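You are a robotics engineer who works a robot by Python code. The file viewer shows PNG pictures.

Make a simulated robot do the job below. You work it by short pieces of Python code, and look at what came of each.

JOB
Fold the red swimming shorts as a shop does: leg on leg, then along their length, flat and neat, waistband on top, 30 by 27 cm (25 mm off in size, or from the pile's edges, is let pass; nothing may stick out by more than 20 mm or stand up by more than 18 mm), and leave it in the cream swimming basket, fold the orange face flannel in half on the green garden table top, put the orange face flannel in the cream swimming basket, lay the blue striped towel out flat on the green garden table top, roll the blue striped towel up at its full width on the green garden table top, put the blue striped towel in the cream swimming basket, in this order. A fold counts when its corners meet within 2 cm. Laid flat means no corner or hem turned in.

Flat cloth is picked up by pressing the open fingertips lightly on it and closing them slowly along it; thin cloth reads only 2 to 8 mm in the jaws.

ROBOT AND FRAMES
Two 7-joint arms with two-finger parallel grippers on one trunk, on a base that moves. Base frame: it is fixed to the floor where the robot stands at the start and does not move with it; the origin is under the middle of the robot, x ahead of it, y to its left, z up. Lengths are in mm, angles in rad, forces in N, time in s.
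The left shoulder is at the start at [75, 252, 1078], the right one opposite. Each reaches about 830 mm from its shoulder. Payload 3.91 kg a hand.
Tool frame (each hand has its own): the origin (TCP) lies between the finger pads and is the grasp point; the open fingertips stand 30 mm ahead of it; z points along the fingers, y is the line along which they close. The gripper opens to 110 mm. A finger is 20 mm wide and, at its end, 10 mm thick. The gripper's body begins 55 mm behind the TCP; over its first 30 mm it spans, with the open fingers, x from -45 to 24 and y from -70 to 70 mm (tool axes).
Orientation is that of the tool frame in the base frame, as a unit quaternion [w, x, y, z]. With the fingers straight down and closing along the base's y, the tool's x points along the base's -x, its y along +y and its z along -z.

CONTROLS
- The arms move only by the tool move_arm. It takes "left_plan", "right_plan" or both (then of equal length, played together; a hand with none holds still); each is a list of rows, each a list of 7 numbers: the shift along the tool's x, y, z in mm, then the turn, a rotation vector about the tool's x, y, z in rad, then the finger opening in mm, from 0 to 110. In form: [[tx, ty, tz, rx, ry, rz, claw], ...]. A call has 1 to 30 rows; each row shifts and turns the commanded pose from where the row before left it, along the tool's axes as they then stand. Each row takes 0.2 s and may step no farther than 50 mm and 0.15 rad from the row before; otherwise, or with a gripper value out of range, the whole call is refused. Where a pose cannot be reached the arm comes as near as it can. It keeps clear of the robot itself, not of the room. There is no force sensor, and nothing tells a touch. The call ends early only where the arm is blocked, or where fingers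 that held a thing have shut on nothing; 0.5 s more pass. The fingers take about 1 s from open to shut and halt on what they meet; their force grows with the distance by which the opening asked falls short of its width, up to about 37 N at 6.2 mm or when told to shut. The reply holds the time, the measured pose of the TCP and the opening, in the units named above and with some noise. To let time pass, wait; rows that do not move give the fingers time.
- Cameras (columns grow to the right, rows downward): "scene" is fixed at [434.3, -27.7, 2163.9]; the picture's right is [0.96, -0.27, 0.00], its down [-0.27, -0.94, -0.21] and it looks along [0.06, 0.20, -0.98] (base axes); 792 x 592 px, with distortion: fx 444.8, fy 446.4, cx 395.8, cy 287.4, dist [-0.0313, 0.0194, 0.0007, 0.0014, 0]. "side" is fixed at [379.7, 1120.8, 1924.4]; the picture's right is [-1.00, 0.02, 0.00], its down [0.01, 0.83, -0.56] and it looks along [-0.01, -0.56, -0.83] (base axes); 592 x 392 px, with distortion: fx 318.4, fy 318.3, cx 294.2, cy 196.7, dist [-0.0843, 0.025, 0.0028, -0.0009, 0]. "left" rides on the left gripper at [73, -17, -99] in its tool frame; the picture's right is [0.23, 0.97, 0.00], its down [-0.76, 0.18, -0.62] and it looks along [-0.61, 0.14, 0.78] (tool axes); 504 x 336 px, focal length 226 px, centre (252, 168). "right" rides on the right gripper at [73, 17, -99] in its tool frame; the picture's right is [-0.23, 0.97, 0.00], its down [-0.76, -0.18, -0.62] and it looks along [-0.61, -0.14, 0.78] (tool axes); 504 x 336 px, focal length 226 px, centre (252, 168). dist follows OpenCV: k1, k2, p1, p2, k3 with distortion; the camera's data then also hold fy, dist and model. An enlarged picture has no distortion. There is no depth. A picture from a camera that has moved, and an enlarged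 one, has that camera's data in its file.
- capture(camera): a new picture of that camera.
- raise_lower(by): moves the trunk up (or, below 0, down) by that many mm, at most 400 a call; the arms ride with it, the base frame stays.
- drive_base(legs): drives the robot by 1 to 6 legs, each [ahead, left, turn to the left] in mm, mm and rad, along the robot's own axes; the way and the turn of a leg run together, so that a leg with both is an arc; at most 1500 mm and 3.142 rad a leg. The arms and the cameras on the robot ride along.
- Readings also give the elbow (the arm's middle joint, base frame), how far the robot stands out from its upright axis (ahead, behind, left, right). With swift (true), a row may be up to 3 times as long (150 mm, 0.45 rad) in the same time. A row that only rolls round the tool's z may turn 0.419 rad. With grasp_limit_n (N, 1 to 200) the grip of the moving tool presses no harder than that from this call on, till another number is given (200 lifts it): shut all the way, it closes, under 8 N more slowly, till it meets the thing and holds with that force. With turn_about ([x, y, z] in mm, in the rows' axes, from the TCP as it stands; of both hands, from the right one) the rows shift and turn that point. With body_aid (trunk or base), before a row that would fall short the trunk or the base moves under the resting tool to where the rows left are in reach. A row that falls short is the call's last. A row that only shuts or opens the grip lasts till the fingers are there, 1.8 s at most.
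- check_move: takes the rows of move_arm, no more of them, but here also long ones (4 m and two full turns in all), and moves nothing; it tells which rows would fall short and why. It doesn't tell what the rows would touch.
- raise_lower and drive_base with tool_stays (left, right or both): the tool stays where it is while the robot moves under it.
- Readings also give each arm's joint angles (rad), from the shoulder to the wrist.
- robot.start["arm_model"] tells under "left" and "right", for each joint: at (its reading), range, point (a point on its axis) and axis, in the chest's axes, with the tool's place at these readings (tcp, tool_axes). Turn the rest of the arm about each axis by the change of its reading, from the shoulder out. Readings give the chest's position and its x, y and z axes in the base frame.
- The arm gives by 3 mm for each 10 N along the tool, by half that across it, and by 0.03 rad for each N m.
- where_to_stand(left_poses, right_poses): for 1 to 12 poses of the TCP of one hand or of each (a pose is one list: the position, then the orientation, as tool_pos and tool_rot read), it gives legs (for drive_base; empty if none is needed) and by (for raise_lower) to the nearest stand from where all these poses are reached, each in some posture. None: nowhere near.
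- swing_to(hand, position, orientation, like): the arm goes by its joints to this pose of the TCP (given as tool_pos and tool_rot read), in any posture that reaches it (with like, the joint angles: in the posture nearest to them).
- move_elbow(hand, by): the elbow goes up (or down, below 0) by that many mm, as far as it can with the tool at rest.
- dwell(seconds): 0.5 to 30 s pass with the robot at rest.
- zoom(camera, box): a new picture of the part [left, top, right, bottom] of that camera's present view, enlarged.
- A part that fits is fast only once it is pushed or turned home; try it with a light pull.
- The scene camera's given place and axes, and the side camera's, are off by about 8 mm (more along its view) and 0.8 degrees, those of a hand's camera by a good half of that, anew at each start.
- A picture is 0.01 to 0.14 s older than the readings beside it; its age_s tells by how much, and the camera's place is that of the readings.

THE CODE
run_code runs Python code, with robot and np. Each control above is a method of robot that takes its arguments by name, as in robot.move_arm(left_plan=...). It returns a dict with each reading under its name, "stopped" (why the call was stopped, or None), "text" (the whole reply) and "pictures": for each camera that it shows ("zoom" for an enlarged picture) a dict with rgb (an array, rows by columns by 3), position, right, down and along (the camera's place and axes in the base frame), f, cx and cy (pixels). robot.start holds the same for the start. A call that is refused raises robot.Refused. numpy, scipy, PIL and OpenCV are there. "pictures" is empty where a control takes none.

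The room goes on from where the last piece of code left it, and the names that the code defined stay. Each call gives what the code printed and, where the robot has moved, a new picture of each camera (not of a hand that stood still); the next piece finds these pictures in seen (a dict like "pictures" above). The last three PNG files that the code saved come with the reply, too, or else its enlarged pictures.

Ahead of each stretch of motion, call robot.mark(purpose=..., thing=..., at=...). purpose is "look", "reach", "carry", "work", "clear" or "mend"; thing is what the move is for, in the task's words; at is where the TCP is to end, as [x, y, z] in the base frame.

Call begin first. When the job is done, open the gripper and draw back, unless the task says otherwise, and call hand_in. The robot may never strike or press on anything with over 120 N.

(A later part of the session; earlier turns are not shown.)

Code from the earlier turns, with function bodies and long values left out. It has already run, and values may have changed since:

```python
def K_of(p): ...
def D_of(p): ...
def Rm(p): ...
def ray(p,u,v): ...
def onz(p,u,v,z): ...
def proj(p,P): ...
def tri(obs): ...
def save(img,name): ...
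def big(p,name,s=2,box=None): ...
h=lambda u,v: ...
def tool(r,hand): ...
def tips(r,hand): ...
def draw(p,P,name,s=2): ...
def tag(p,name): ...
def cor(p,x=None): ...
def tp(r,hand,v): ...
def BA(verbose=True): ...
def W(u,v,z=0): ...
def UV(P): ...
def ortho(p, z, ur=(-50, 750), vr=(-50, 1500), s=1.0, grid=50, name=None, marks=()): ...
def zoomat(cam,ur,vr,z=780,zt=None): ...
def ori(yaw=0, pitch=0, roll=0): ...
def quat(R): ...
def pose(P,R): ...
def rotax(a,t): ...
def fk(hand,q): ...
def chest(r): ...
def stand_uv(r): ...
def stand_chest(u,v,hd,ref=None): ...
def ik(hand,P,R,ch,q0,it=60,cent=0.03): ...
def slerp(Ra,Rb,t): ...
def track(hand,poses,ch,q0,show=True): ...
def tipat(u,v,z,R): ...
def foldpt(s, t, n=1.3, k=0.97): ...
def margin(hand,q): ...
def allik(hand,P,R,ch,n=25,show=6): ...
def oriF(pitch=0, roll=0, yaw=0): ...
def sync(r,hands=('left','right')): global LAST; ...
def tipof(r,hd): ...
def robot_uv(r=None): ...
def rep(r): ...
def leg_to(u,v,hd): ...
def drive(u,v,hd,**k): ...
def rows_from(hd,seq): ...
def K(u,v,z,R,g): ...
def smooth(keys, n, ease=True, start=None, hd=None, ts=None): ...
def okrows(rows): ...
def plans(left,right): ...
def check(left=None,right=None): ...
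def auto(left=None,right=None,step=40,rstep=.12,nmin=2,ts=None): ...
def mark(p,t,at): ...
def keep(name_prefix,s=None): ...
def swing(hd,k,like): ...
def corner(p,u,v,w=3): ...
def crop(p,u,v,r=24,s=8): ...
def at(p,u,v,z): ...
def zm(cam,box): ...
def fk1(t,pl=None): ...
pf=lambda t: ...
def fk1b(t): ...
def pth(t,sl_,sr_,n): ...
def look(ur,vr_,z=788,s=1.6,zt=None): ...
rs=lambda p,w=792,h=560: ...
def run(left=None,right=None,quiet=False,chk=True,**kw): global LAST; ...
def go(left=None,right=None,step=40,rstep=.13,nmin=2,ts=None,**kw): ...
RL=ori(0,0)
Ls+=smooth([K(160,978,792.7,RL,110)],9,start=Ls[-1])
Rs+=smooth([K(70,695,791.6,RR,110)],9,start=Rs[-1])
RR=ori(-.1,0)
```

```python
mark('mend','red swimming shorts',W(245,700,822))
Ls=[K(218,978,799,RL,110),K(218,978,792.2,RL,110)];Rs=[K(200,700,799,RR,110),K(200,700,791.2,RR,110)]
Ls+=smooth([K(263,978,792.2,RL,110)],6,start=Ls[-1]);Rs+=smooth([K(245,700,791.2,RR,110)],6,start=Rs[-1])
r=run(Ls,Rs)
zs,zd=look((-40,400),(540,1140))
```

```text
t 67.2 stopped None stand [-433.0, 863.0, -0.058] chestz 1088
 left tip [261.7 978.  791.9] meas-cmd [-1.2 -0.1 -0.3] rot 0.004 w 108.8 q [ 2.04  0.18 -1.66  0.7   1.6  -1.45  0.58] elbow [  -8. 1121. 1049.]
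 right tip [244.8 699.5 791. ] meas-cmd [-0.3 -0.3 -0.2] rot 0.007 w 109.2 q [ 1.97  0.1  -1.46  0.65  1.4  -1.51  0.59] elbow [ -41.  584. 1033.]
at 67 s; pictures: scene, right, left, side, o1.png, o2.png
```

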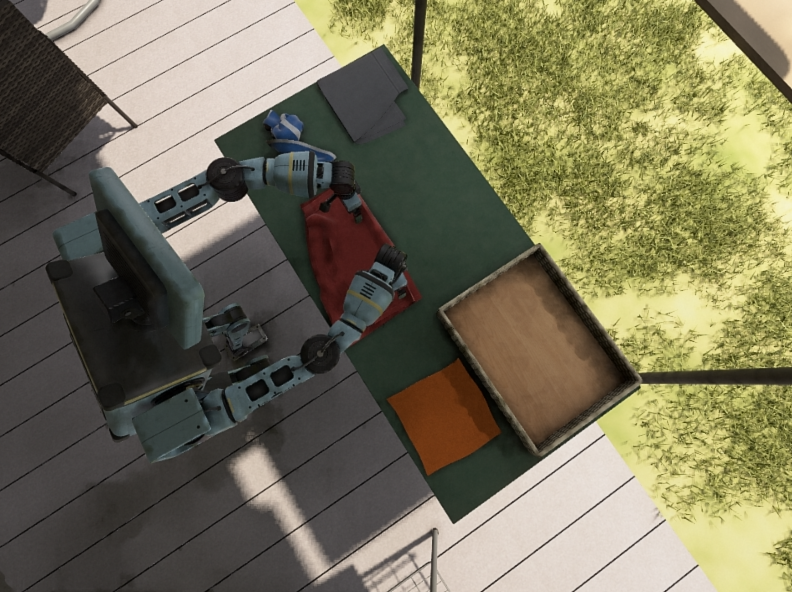

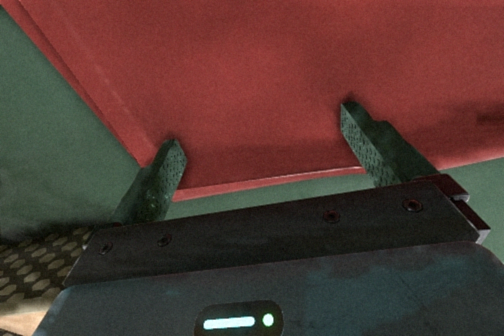

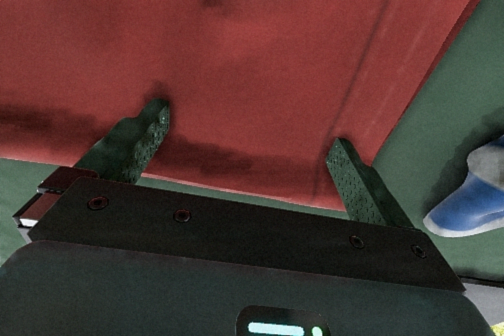

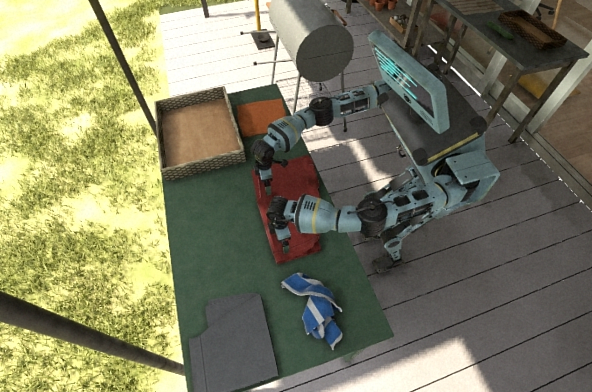

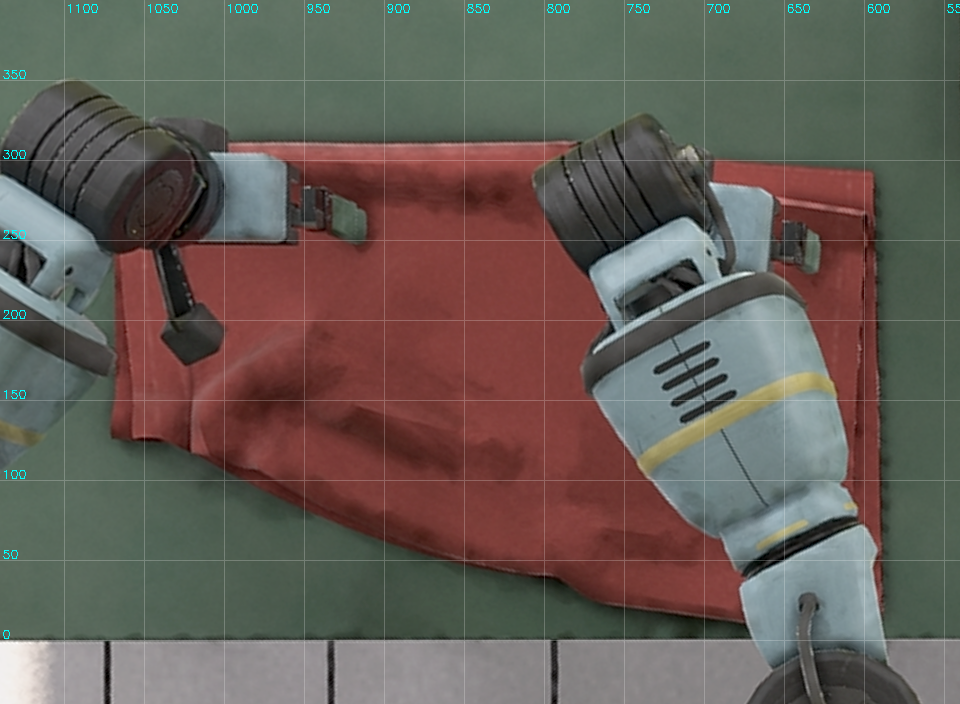

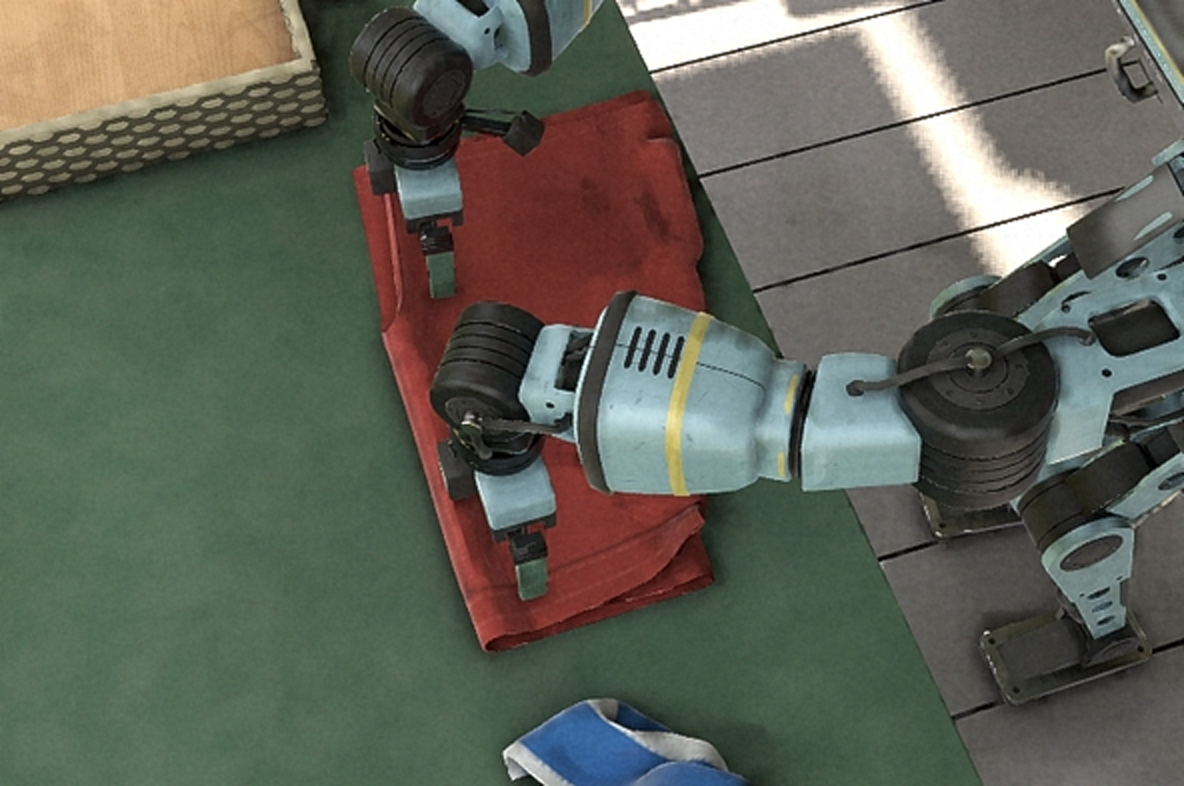

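```python
mark('mend','red swimming shorts',W(266,694,822))
r=go([K(283,984,792.2,RL,110)],[K(266,694,791.2,RR,110)],step=7)
zs,zd=look((-40,400),(540,1140))
```

```text
CHECK: right hand would fall short: row 4 (row 4: the arm is stretched; short by 4.0 mm and 0.0 rad; the last pose is in reach with the trunk moved by -50.0 mm; with body_aid the robot looks for a place from which the rows are in reach)
Traceback (most recent call last):
  File "code34", line 3, in <module>
    r=go([K(283,984,792.2,RL,110)],[K(266,694,791.2,RR,110)],step=7)
  File "code29", line 19, in go
    return run(**o,**kw)
  File "code29", line 9, in run
    if 'every row is in reach' not in c_['text']: print('CHECK:',c_['text']);raise RuntimeError('check')
                                                                             ^^^^^^^^^^^^^^^^^^^^^^^^^^^
RuntimeError: check
at 67 s; pictures: scene, side
```

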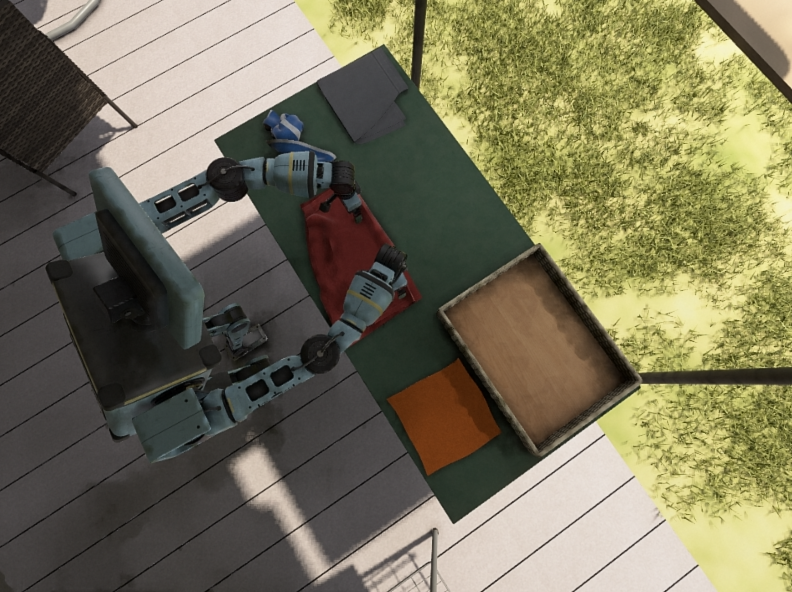

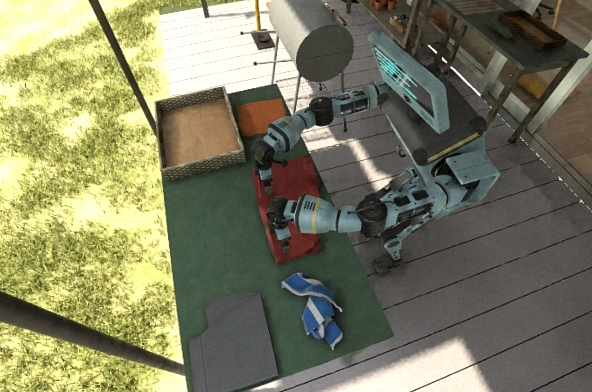

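```python
r=go([K(283,984,792.8,ori(0,.08),110)],[K(267,694,792,ori(-.1,.1),110)],step=7)
zs,zd=look((-40,400),(540,1140))
```

```text
t 68.7 stopped None stand [-432.0, 863.0, -0.058] chestz 1088
 left tip [282.7 983.2 792.8] meas-cmd [-0.2 -0.8 -0. ] rot 0.008 w 108.8 q [ 2.04  0.18 -1.65  0.68  1.56 -1.38  0.56] elbow [  -8. 1121. 1049.]
 right tip [267.1 693.9 792.2] meas-cmd [0.  0.1 0.1] rot 0.008 w 109.2 q [ 1.97  0.11 -1.47  0.65  1.35 -1.43  0.59] elbow [ -40.  582. 1034.]
at 69 s; pictures: scene, right, left, side, o1.png, o2.png
```

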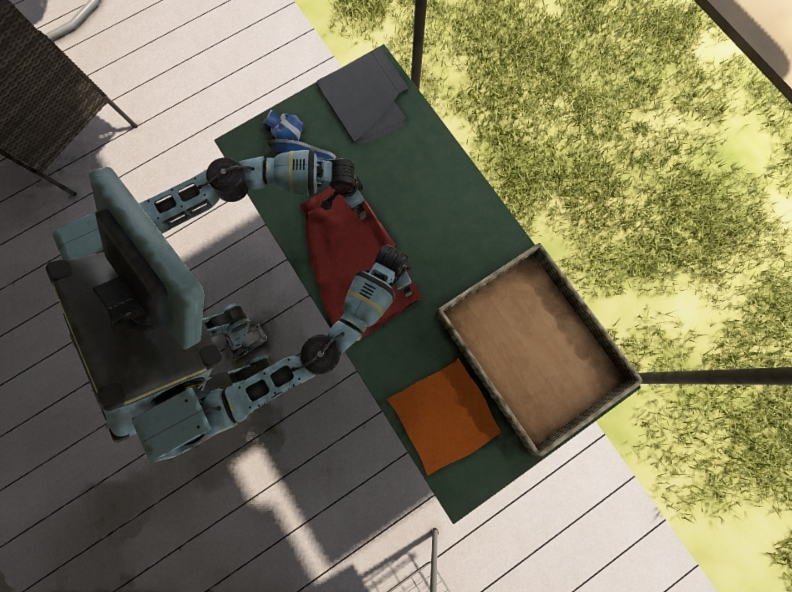

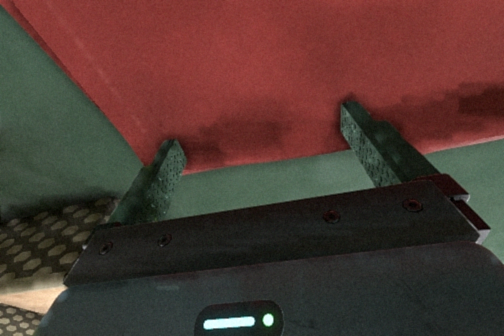

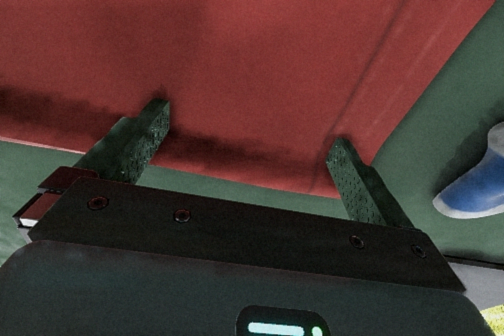

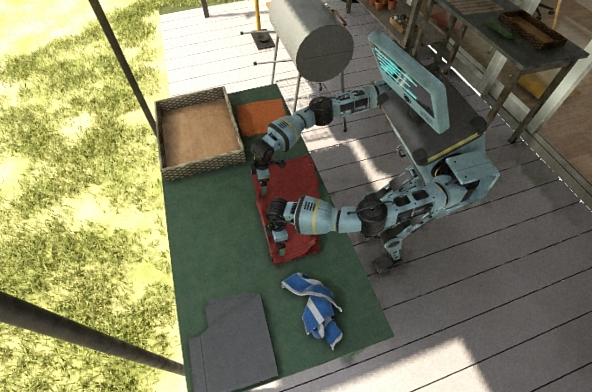

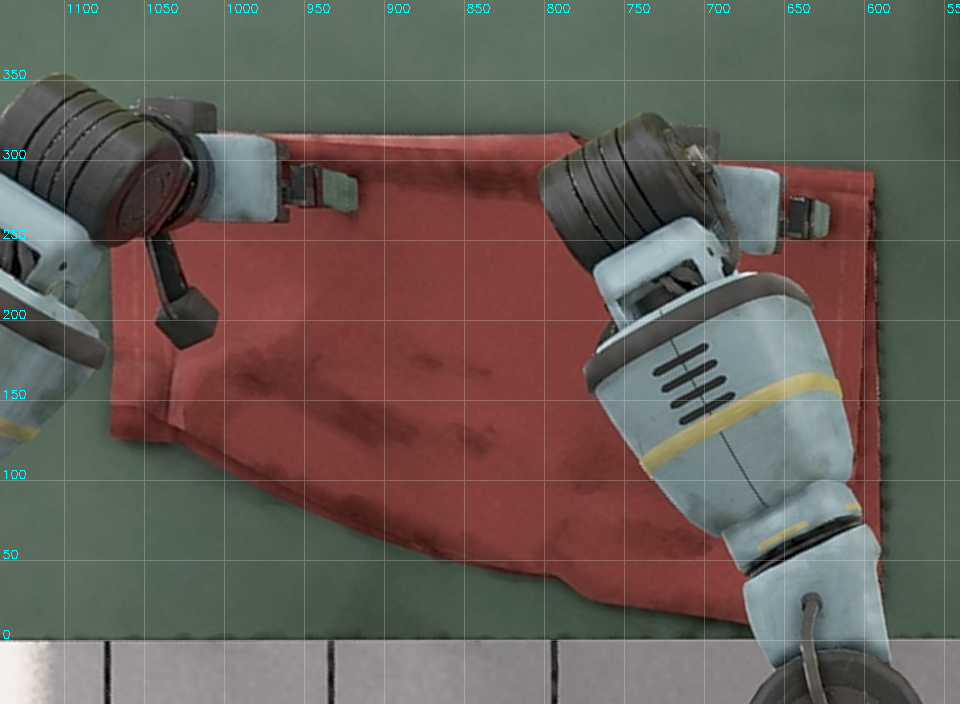

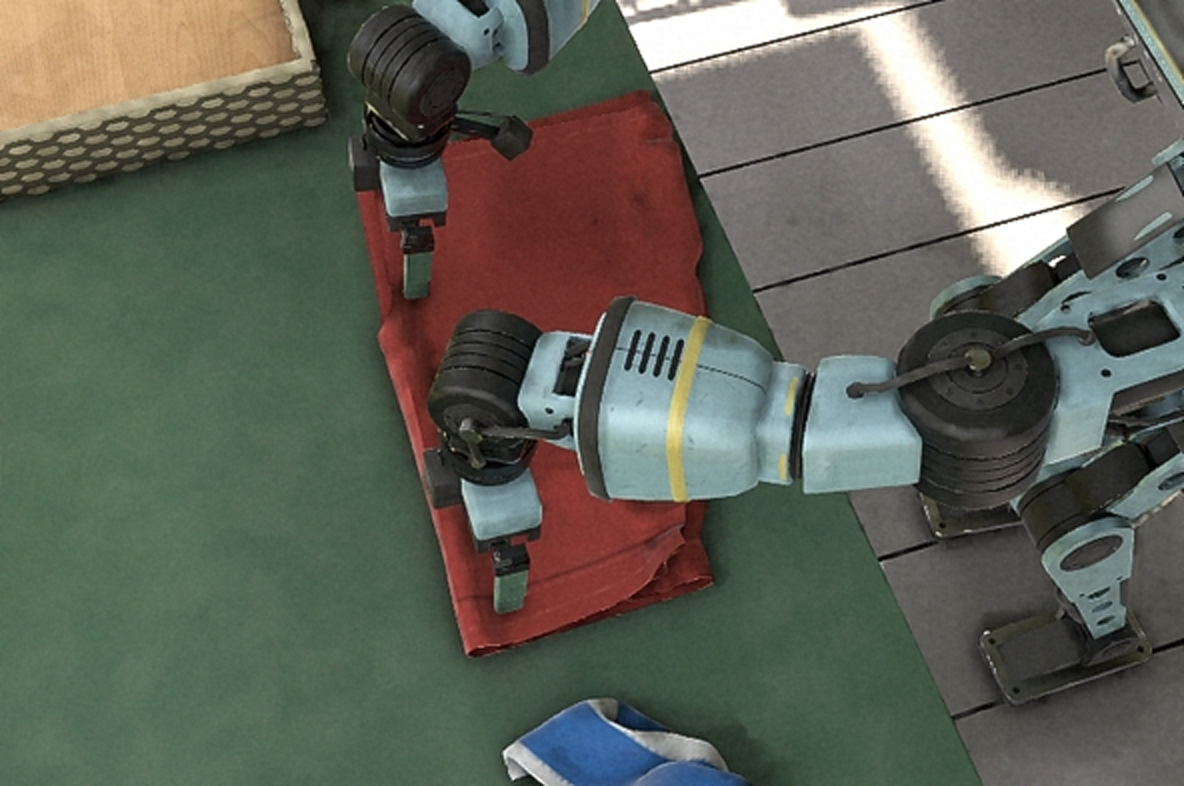

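```python
mark('clear','red swimming shorts',W(150,520,950))
r=go([K(280,986,830,ori(0,.08),110),K(190,1190,930,ori(0,.25),110)],[K(265,692,830,ori(-.1,.1),110),K(150,500,930,ori(0,.25),110)],ts=[.2,1],step=42)
zs,zd=look((-40,400),(540,1140))
```

```text
t 71.3 stopped None stand [-433.0, 863.0, -0.058] chestz 1089
 left tip [ 190.7 1190.3  929.9] meas-cmd [ 0.8  0.3 -0.1] rot 0.006 w 108.8 q [ 2.3   0.98 -1.65  1.6   1.52 -1.46  0.68] elbow [-120. 1359. 1116.]
 right tip [149.1 500.7 930.3] meas-cmd [-0.9  0.8  0.3] rot 0.004 w 109.2 q [ 2.13  0.94 -1.4   1.63  1.44 -1.55  0.63] elbow [-165.  345. 1088.]
at 71 s; pictures: scene, right, left, side, o1.png, o2.png
```

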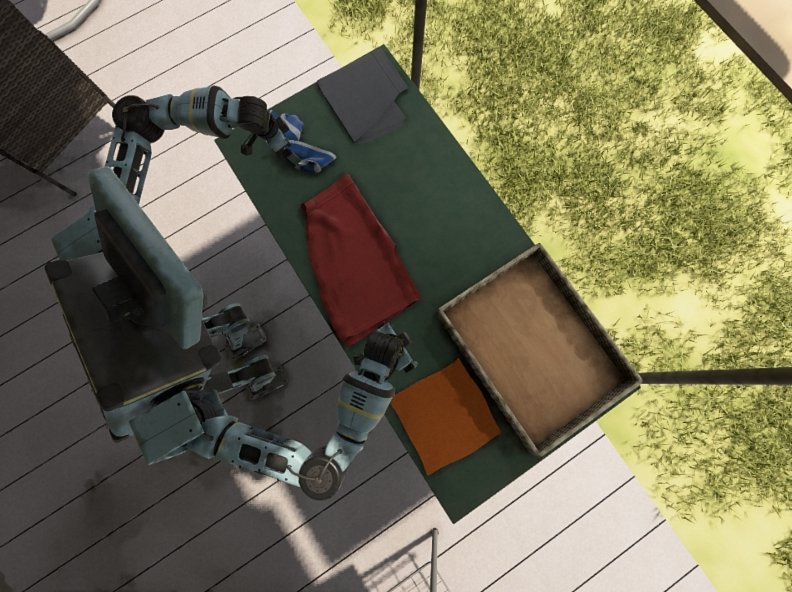

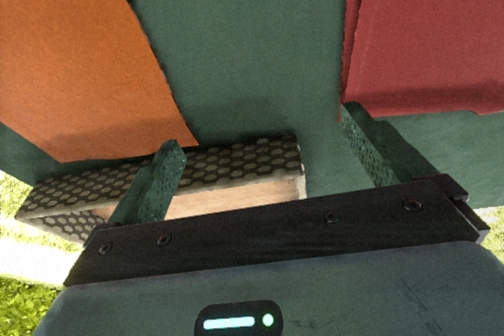

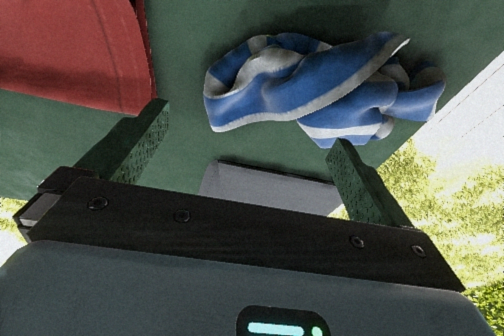

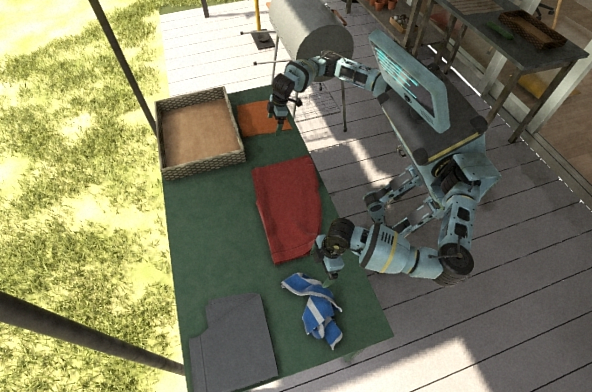

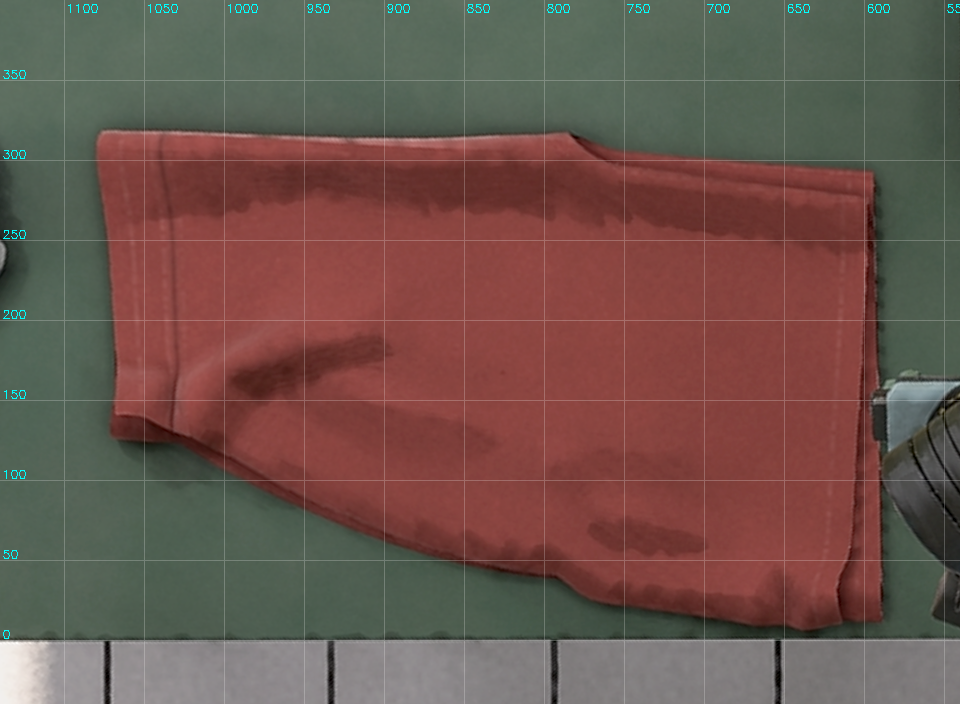

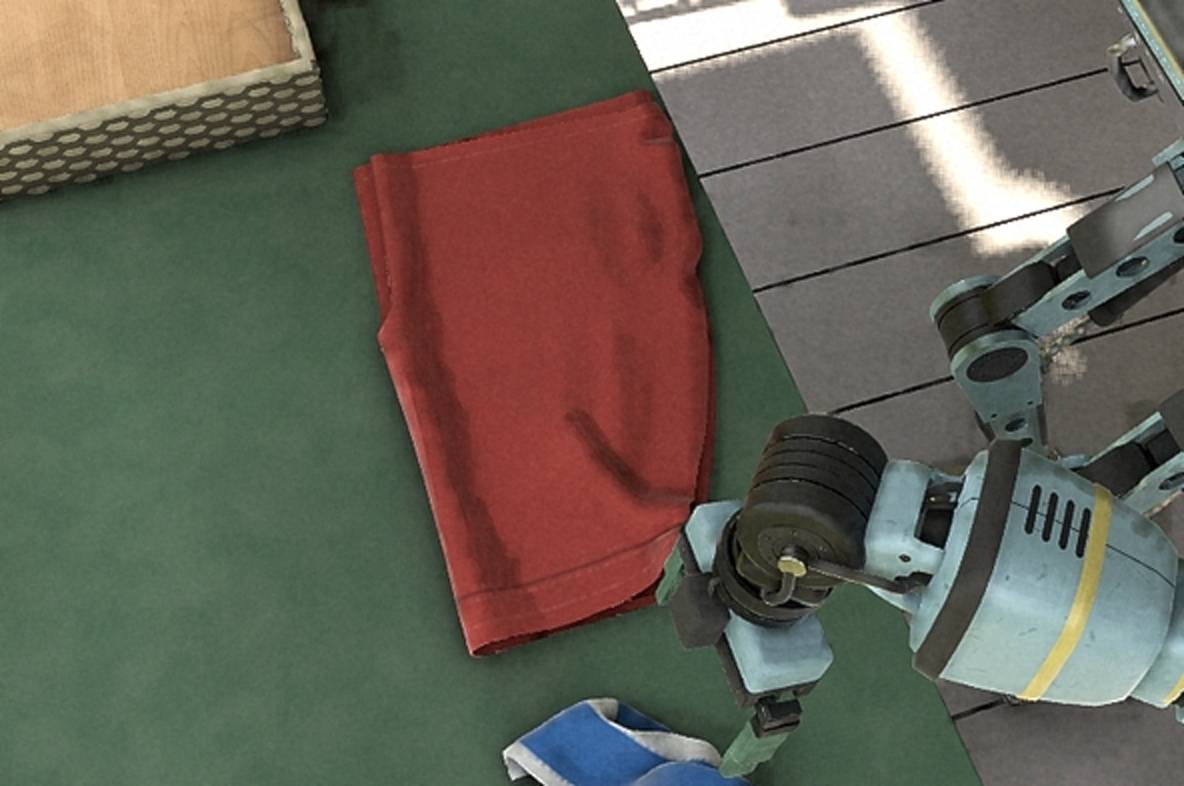

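```python
S5=keep('')
A1=zoomat('scene',(90,260),(920,1100),780,820);A2=zm('left',[0,0,180,120])
A3=zoomat('scene',(0,150),(570,740),780,820);A4=zoomat('side',(0,150),(570,740),780,820)
A5=zoomat('scene',(230,340),(570,840),780,820);A6=zoomat('side',(230,340),(570,840),780,820)
save(np.hstack([rs(A1),rs(A2)]),'o1.png');save(np.hstack([rs(A3),rs(A4)]),'o2.png');save(np.hstack([rs(A5),rs(A6)]),'o3.png')
```

```text
at 71 s; pictures: o1.png, o2.png, o3.png
```

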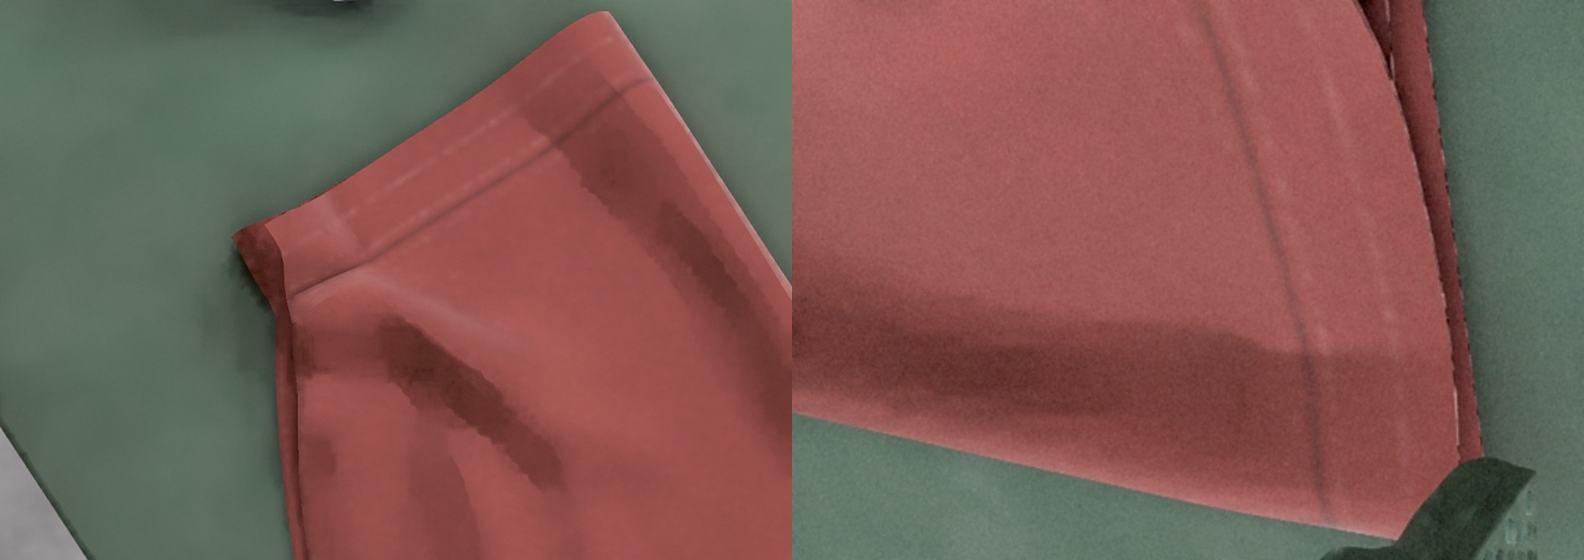

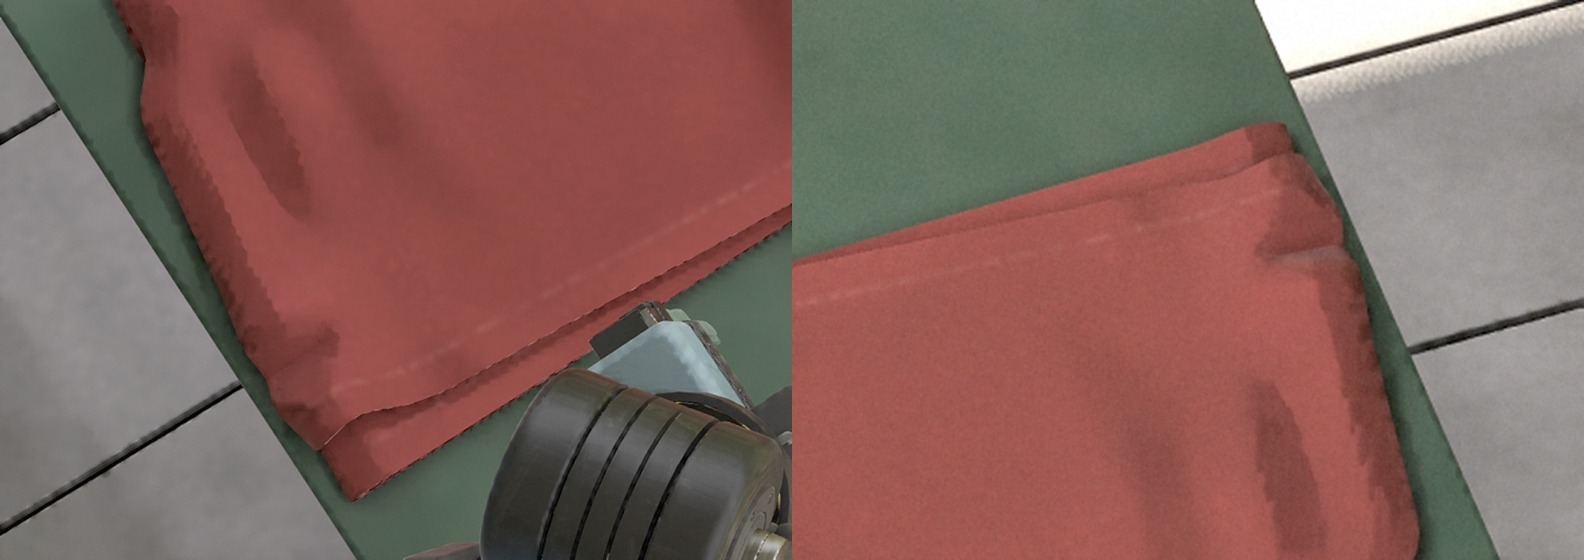

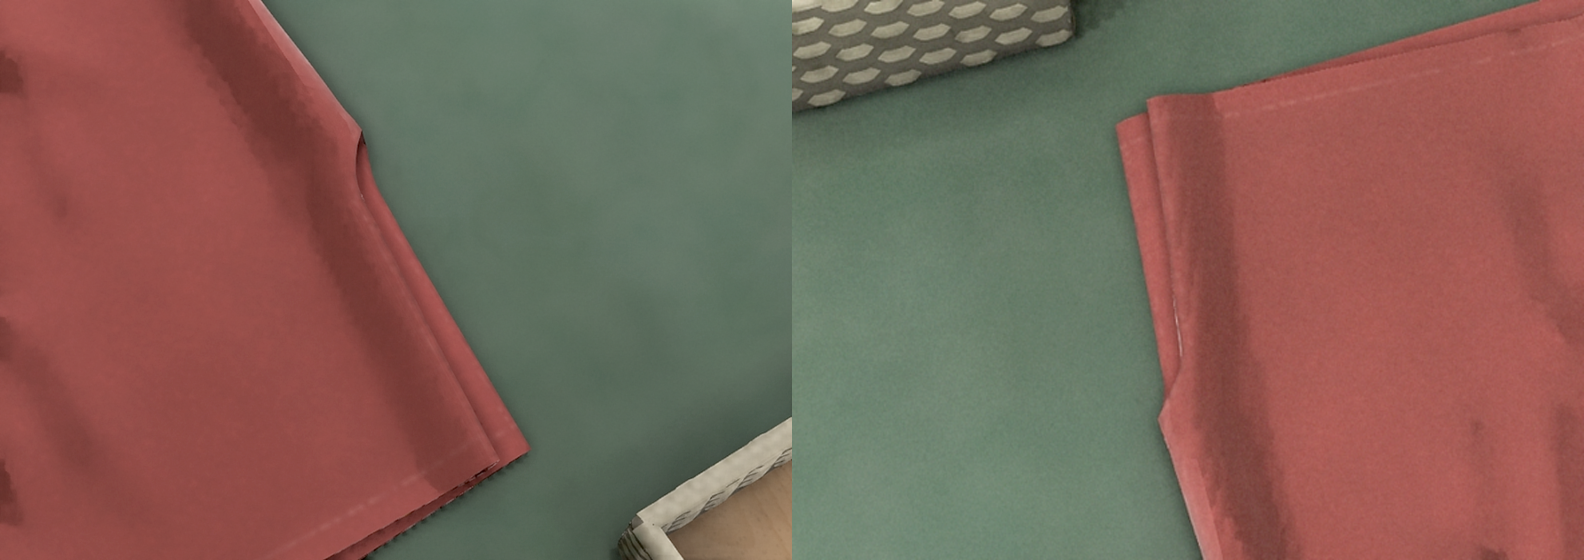

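```python
mark('mend','red swimming shorts',W(33,636,850))
V0=ori(0,0)
r=go([K(168,1075,890,ori(0,.1),20),K(160,1040,848,V0,0)],[K(60,610,870,ori(0,.1),20),K(33,636,820,V0,0)],ts=[.7,1],step=35)
A1=zoomat('side',(90,260),(920,1100),780,820);A2=zm('left',[140,30,380,190])
save(np.hstack([rs(A1),rs(A2)]),'o1.png')
```

```text
t 73.4 stopped None stand [-432.0, 863.0, -0.058] chestz 1089
 left tip [ 160.1 1039.9  847.5] meas-cmd [ 0.3 -0.2 -0.5] rot 0.006 w 0.0 q [ 2.18  0.64 -1.71  1.51  1.64 -1.48  0.93] elbow [ -45. 1267. 1094.]
 right tip [ 33.4 636.2 819.5] meas-cmd [ 0.3  0.3 -0.5] rot 0.008 w 0.0 q [ 1.99  0.8  -1.53  1.96  1.46 -1.56  1.11] elbow [-133.  375. 1047.]
at 73 s; pictures: scene, right, left, side, o1.png
```

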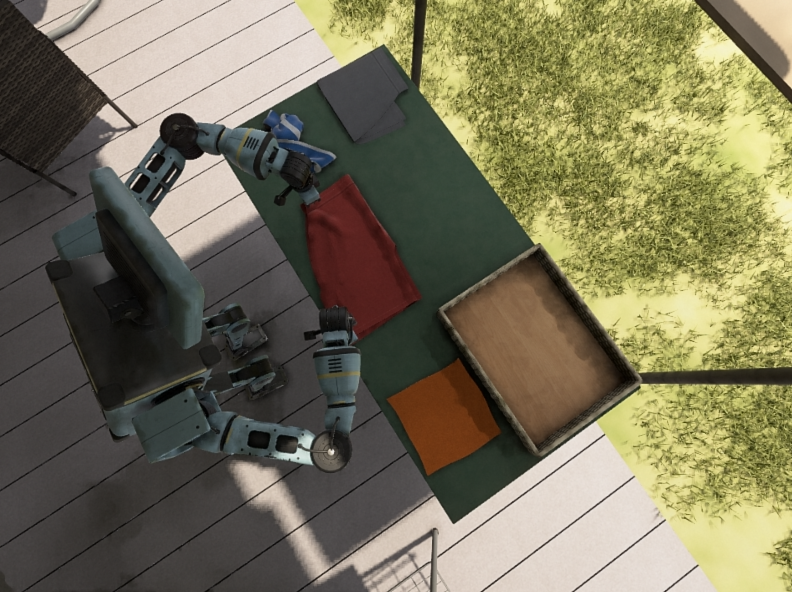

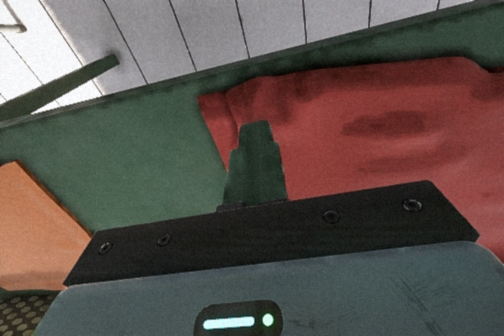

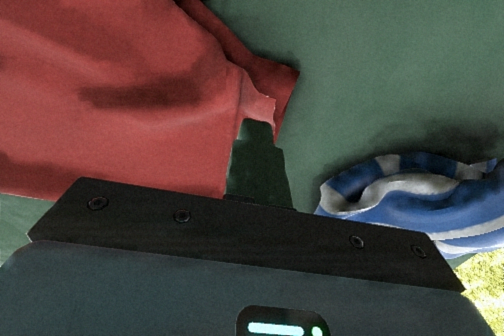

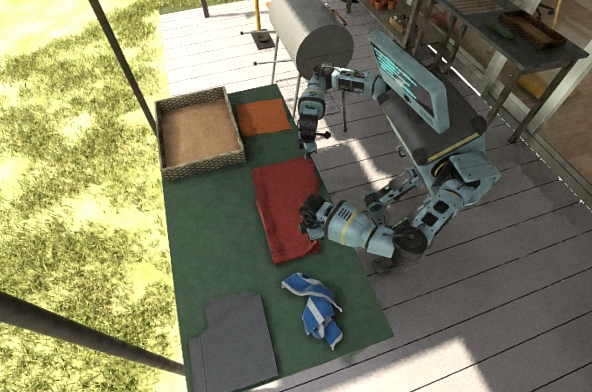

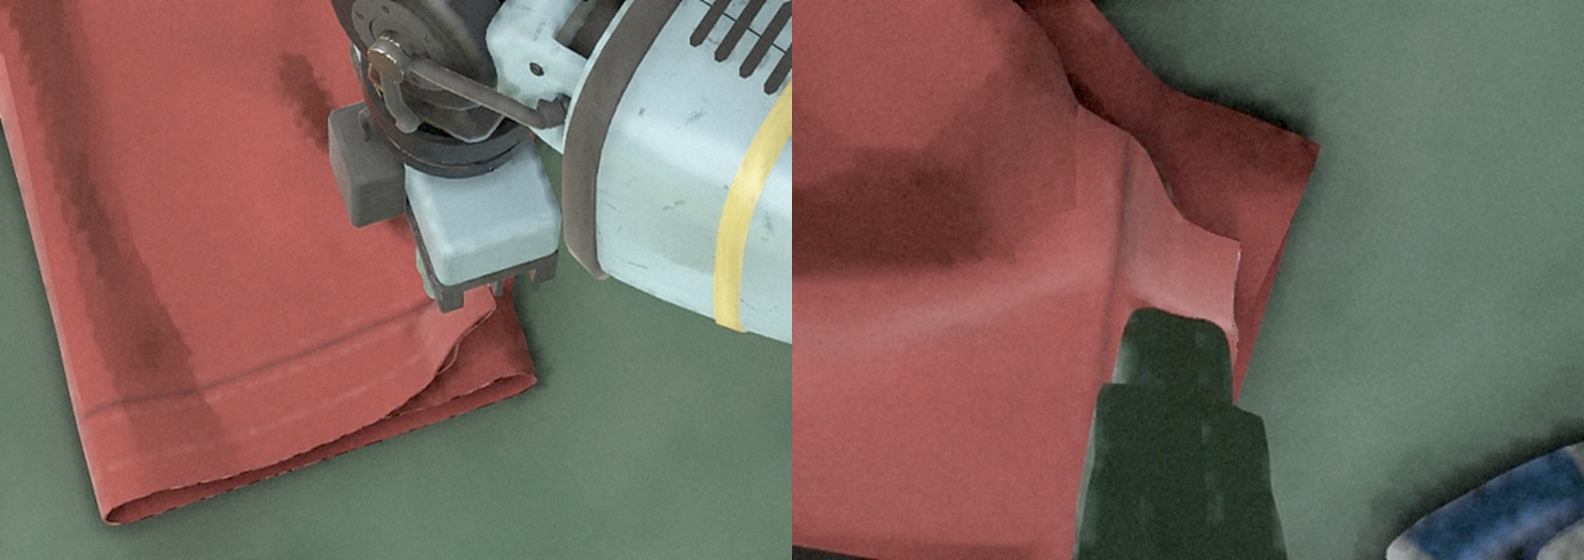

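```python
def tri_uv(*obs):
    X,r=tri([(cor(p),u,v) for p,u,v in obs]);return UV(X).round(1),r
def opx(p,u,v,z): # pixel in p of an ortho-map point
    x=proj(cor(p),W(u,v,z))[0];return (p,x[0],x[1])
def rsx(p,x,y,w=792,h=560):
    H_,W_=p['rgb'].shape[:2];return (p,(x%w+.5)*W_/w-.5,(y+.5)*H_/h-.5)
print(tri_uv(opx(zs,141,1068,788),rsx(A2,1240,240)))
print(tri_uv(opx(zs,132,1032,788),rsx(A2,1132,140)))
print(tri_uv(opx(zs,126,1071,788),rsx(A2,1320,146),rsx(A1,535,378)))
```

```text
(array([ 139.9, 1050.1,  827.8]), [1.1, 1.1])
(array([ 132.5, 1025.5,  804.2]), [1.3, 1.3])
(array([ 127.6, 1069.9,  791. ]), [1.7, 0.9, 1.0])
at 73 s; pictures: none, as the robot has not moved
```

```python
mark('mend','red swimming shorts',W(35,615,822))
Ls=smooth([K(148,1043,829,V0,0),K(145,1053,816,V0,0),K(142,1059,803,V0,0),K(140,1061,794,V0,0)],10,hd='left')
Rs=smooth([K(33,636,800,V0,0),K(33,636,792,V0,0),K(35,615,792,V0,0)],10,hd='right',ts=[.3,.5,1])
r=run(Ls,Rs)
A1=zoomat('side',(90,260),(920,1100),780,820);A2=zm('left',[140,30,380,190])
A3=zoomat('side',(0,150),(570,740),780,820);A4=zm('right',[140,30,380,190])
save(np.hstack([rs(A1),rs(A2)]),'o1.png');save(np.hstack([rs(A3),rs(A4)]),'o2.png')
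```

```text
t 75.7 stopped None stand [-432.0, 863.0, -0.058] chestz 1089
 left tip [ 140.3 1060.4  794.3] meas-cmd [ 0.4 -0.6  0.3] rot 0.004 w 0.0 q [ 2.09  0.71 -1.73  1.6   1.55 -1.4   0.95] elbow [ -58. 1290. 1068.]
 right tip [ 35.  614.6 792. ] meas-cmd [ 0.1 -0.2  0. ] rot 0.009 w 0.0 q [ 1.93  0.84 -1.55  1.94  1.41 -1.52  1.05] elbow [-144.  367. 1035.]
at 76 s; pictures: scene, right, left, side, o1.png, o2.png
```

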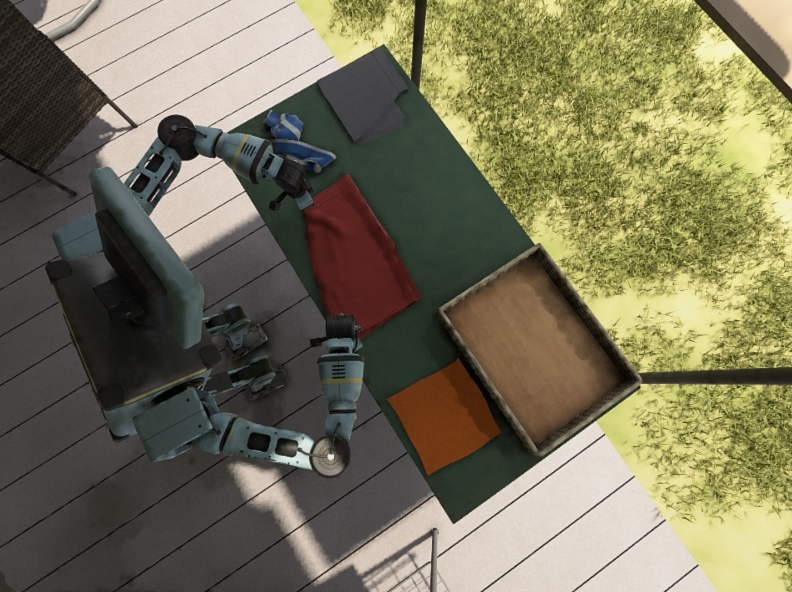

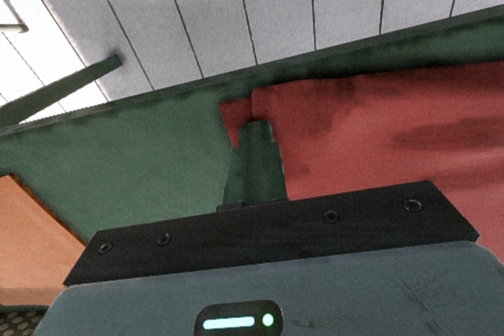

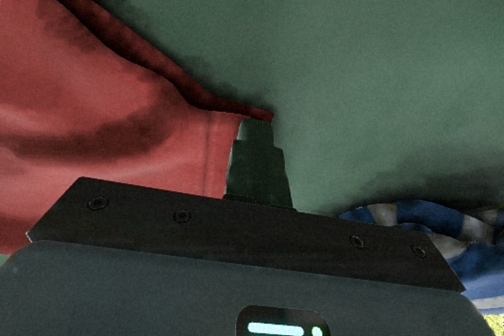

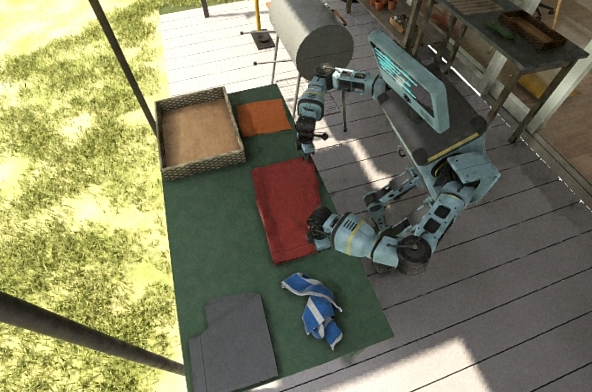

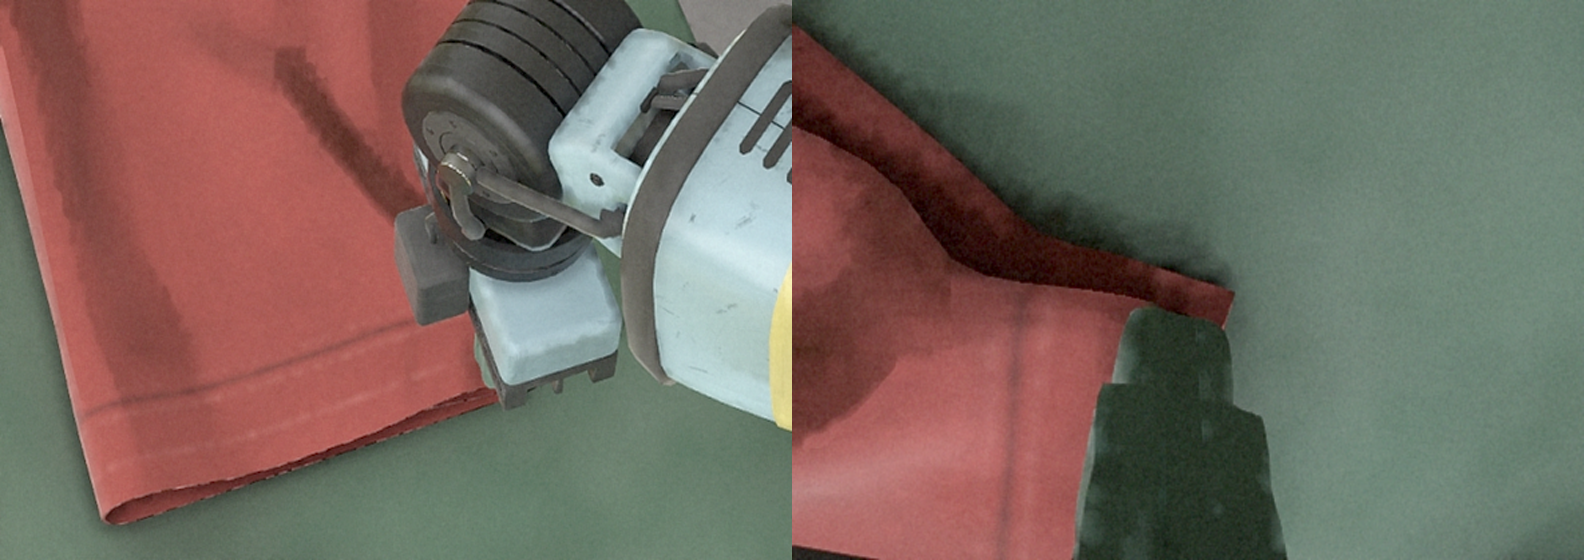

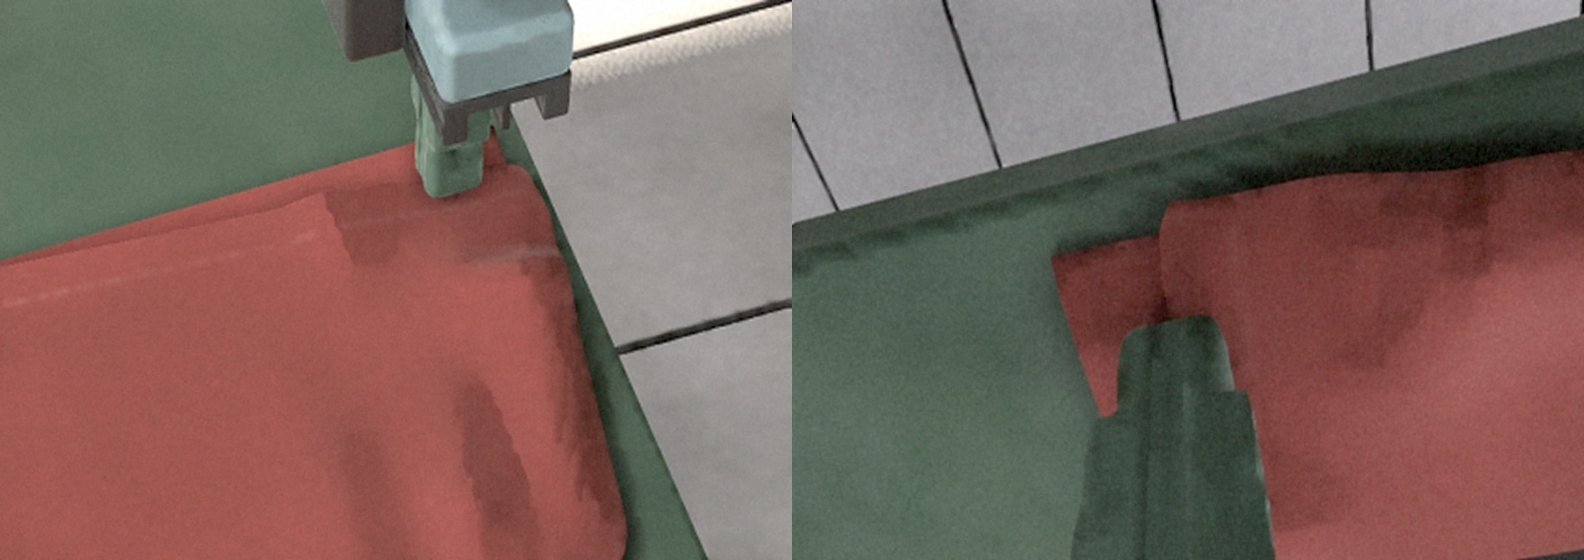

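```python
mark('clear','red swimming shorts',W(60,615,860))
r=go([K(141,1061,815,V0,0),K(175,1062,850,V0,0)],[K(36,615,812,V0,0),K(70,615,840,V0,0)],step=25)
A1=zoomat('side',(90,260),(920,1100),780,820);A2=zm('left',[140,10,380,170])
A3=zoomat('side',(0,150),(570,740),780,820);A4=zm('right',[140,10,380,170])
save(np.hstack([rs(A1),rs(A2)]),'o1.png');save(np.hstack([rs(A3),rs(A4)]),'o2.png')
```

```text
t 77.0 stopped None stand [-432.0, 863.0, -0.058] chestz 1087
 left tip [ 175.3 1061.4  850.1] meas-cmd [ 0.4 -0.5  0.1] rot 0.005 w 0.0 q [ 2.19  0.65 -1.7   1.45  1.64 -1.49  0.85] elbow [ -48. 1272. 1093.]
 right tip [ 69.8 614.8 840.6] meas-cmd [-0.1 -0.   0.6] rot 0.009 w 0.0 q [ 2.04  0.78 -1.52  1.82  1.51 -1.59  0.98] elbow [-127.  380. 1058.]
at 77 s; pictures: scene, right, left, side, o1.png, o2.png
```

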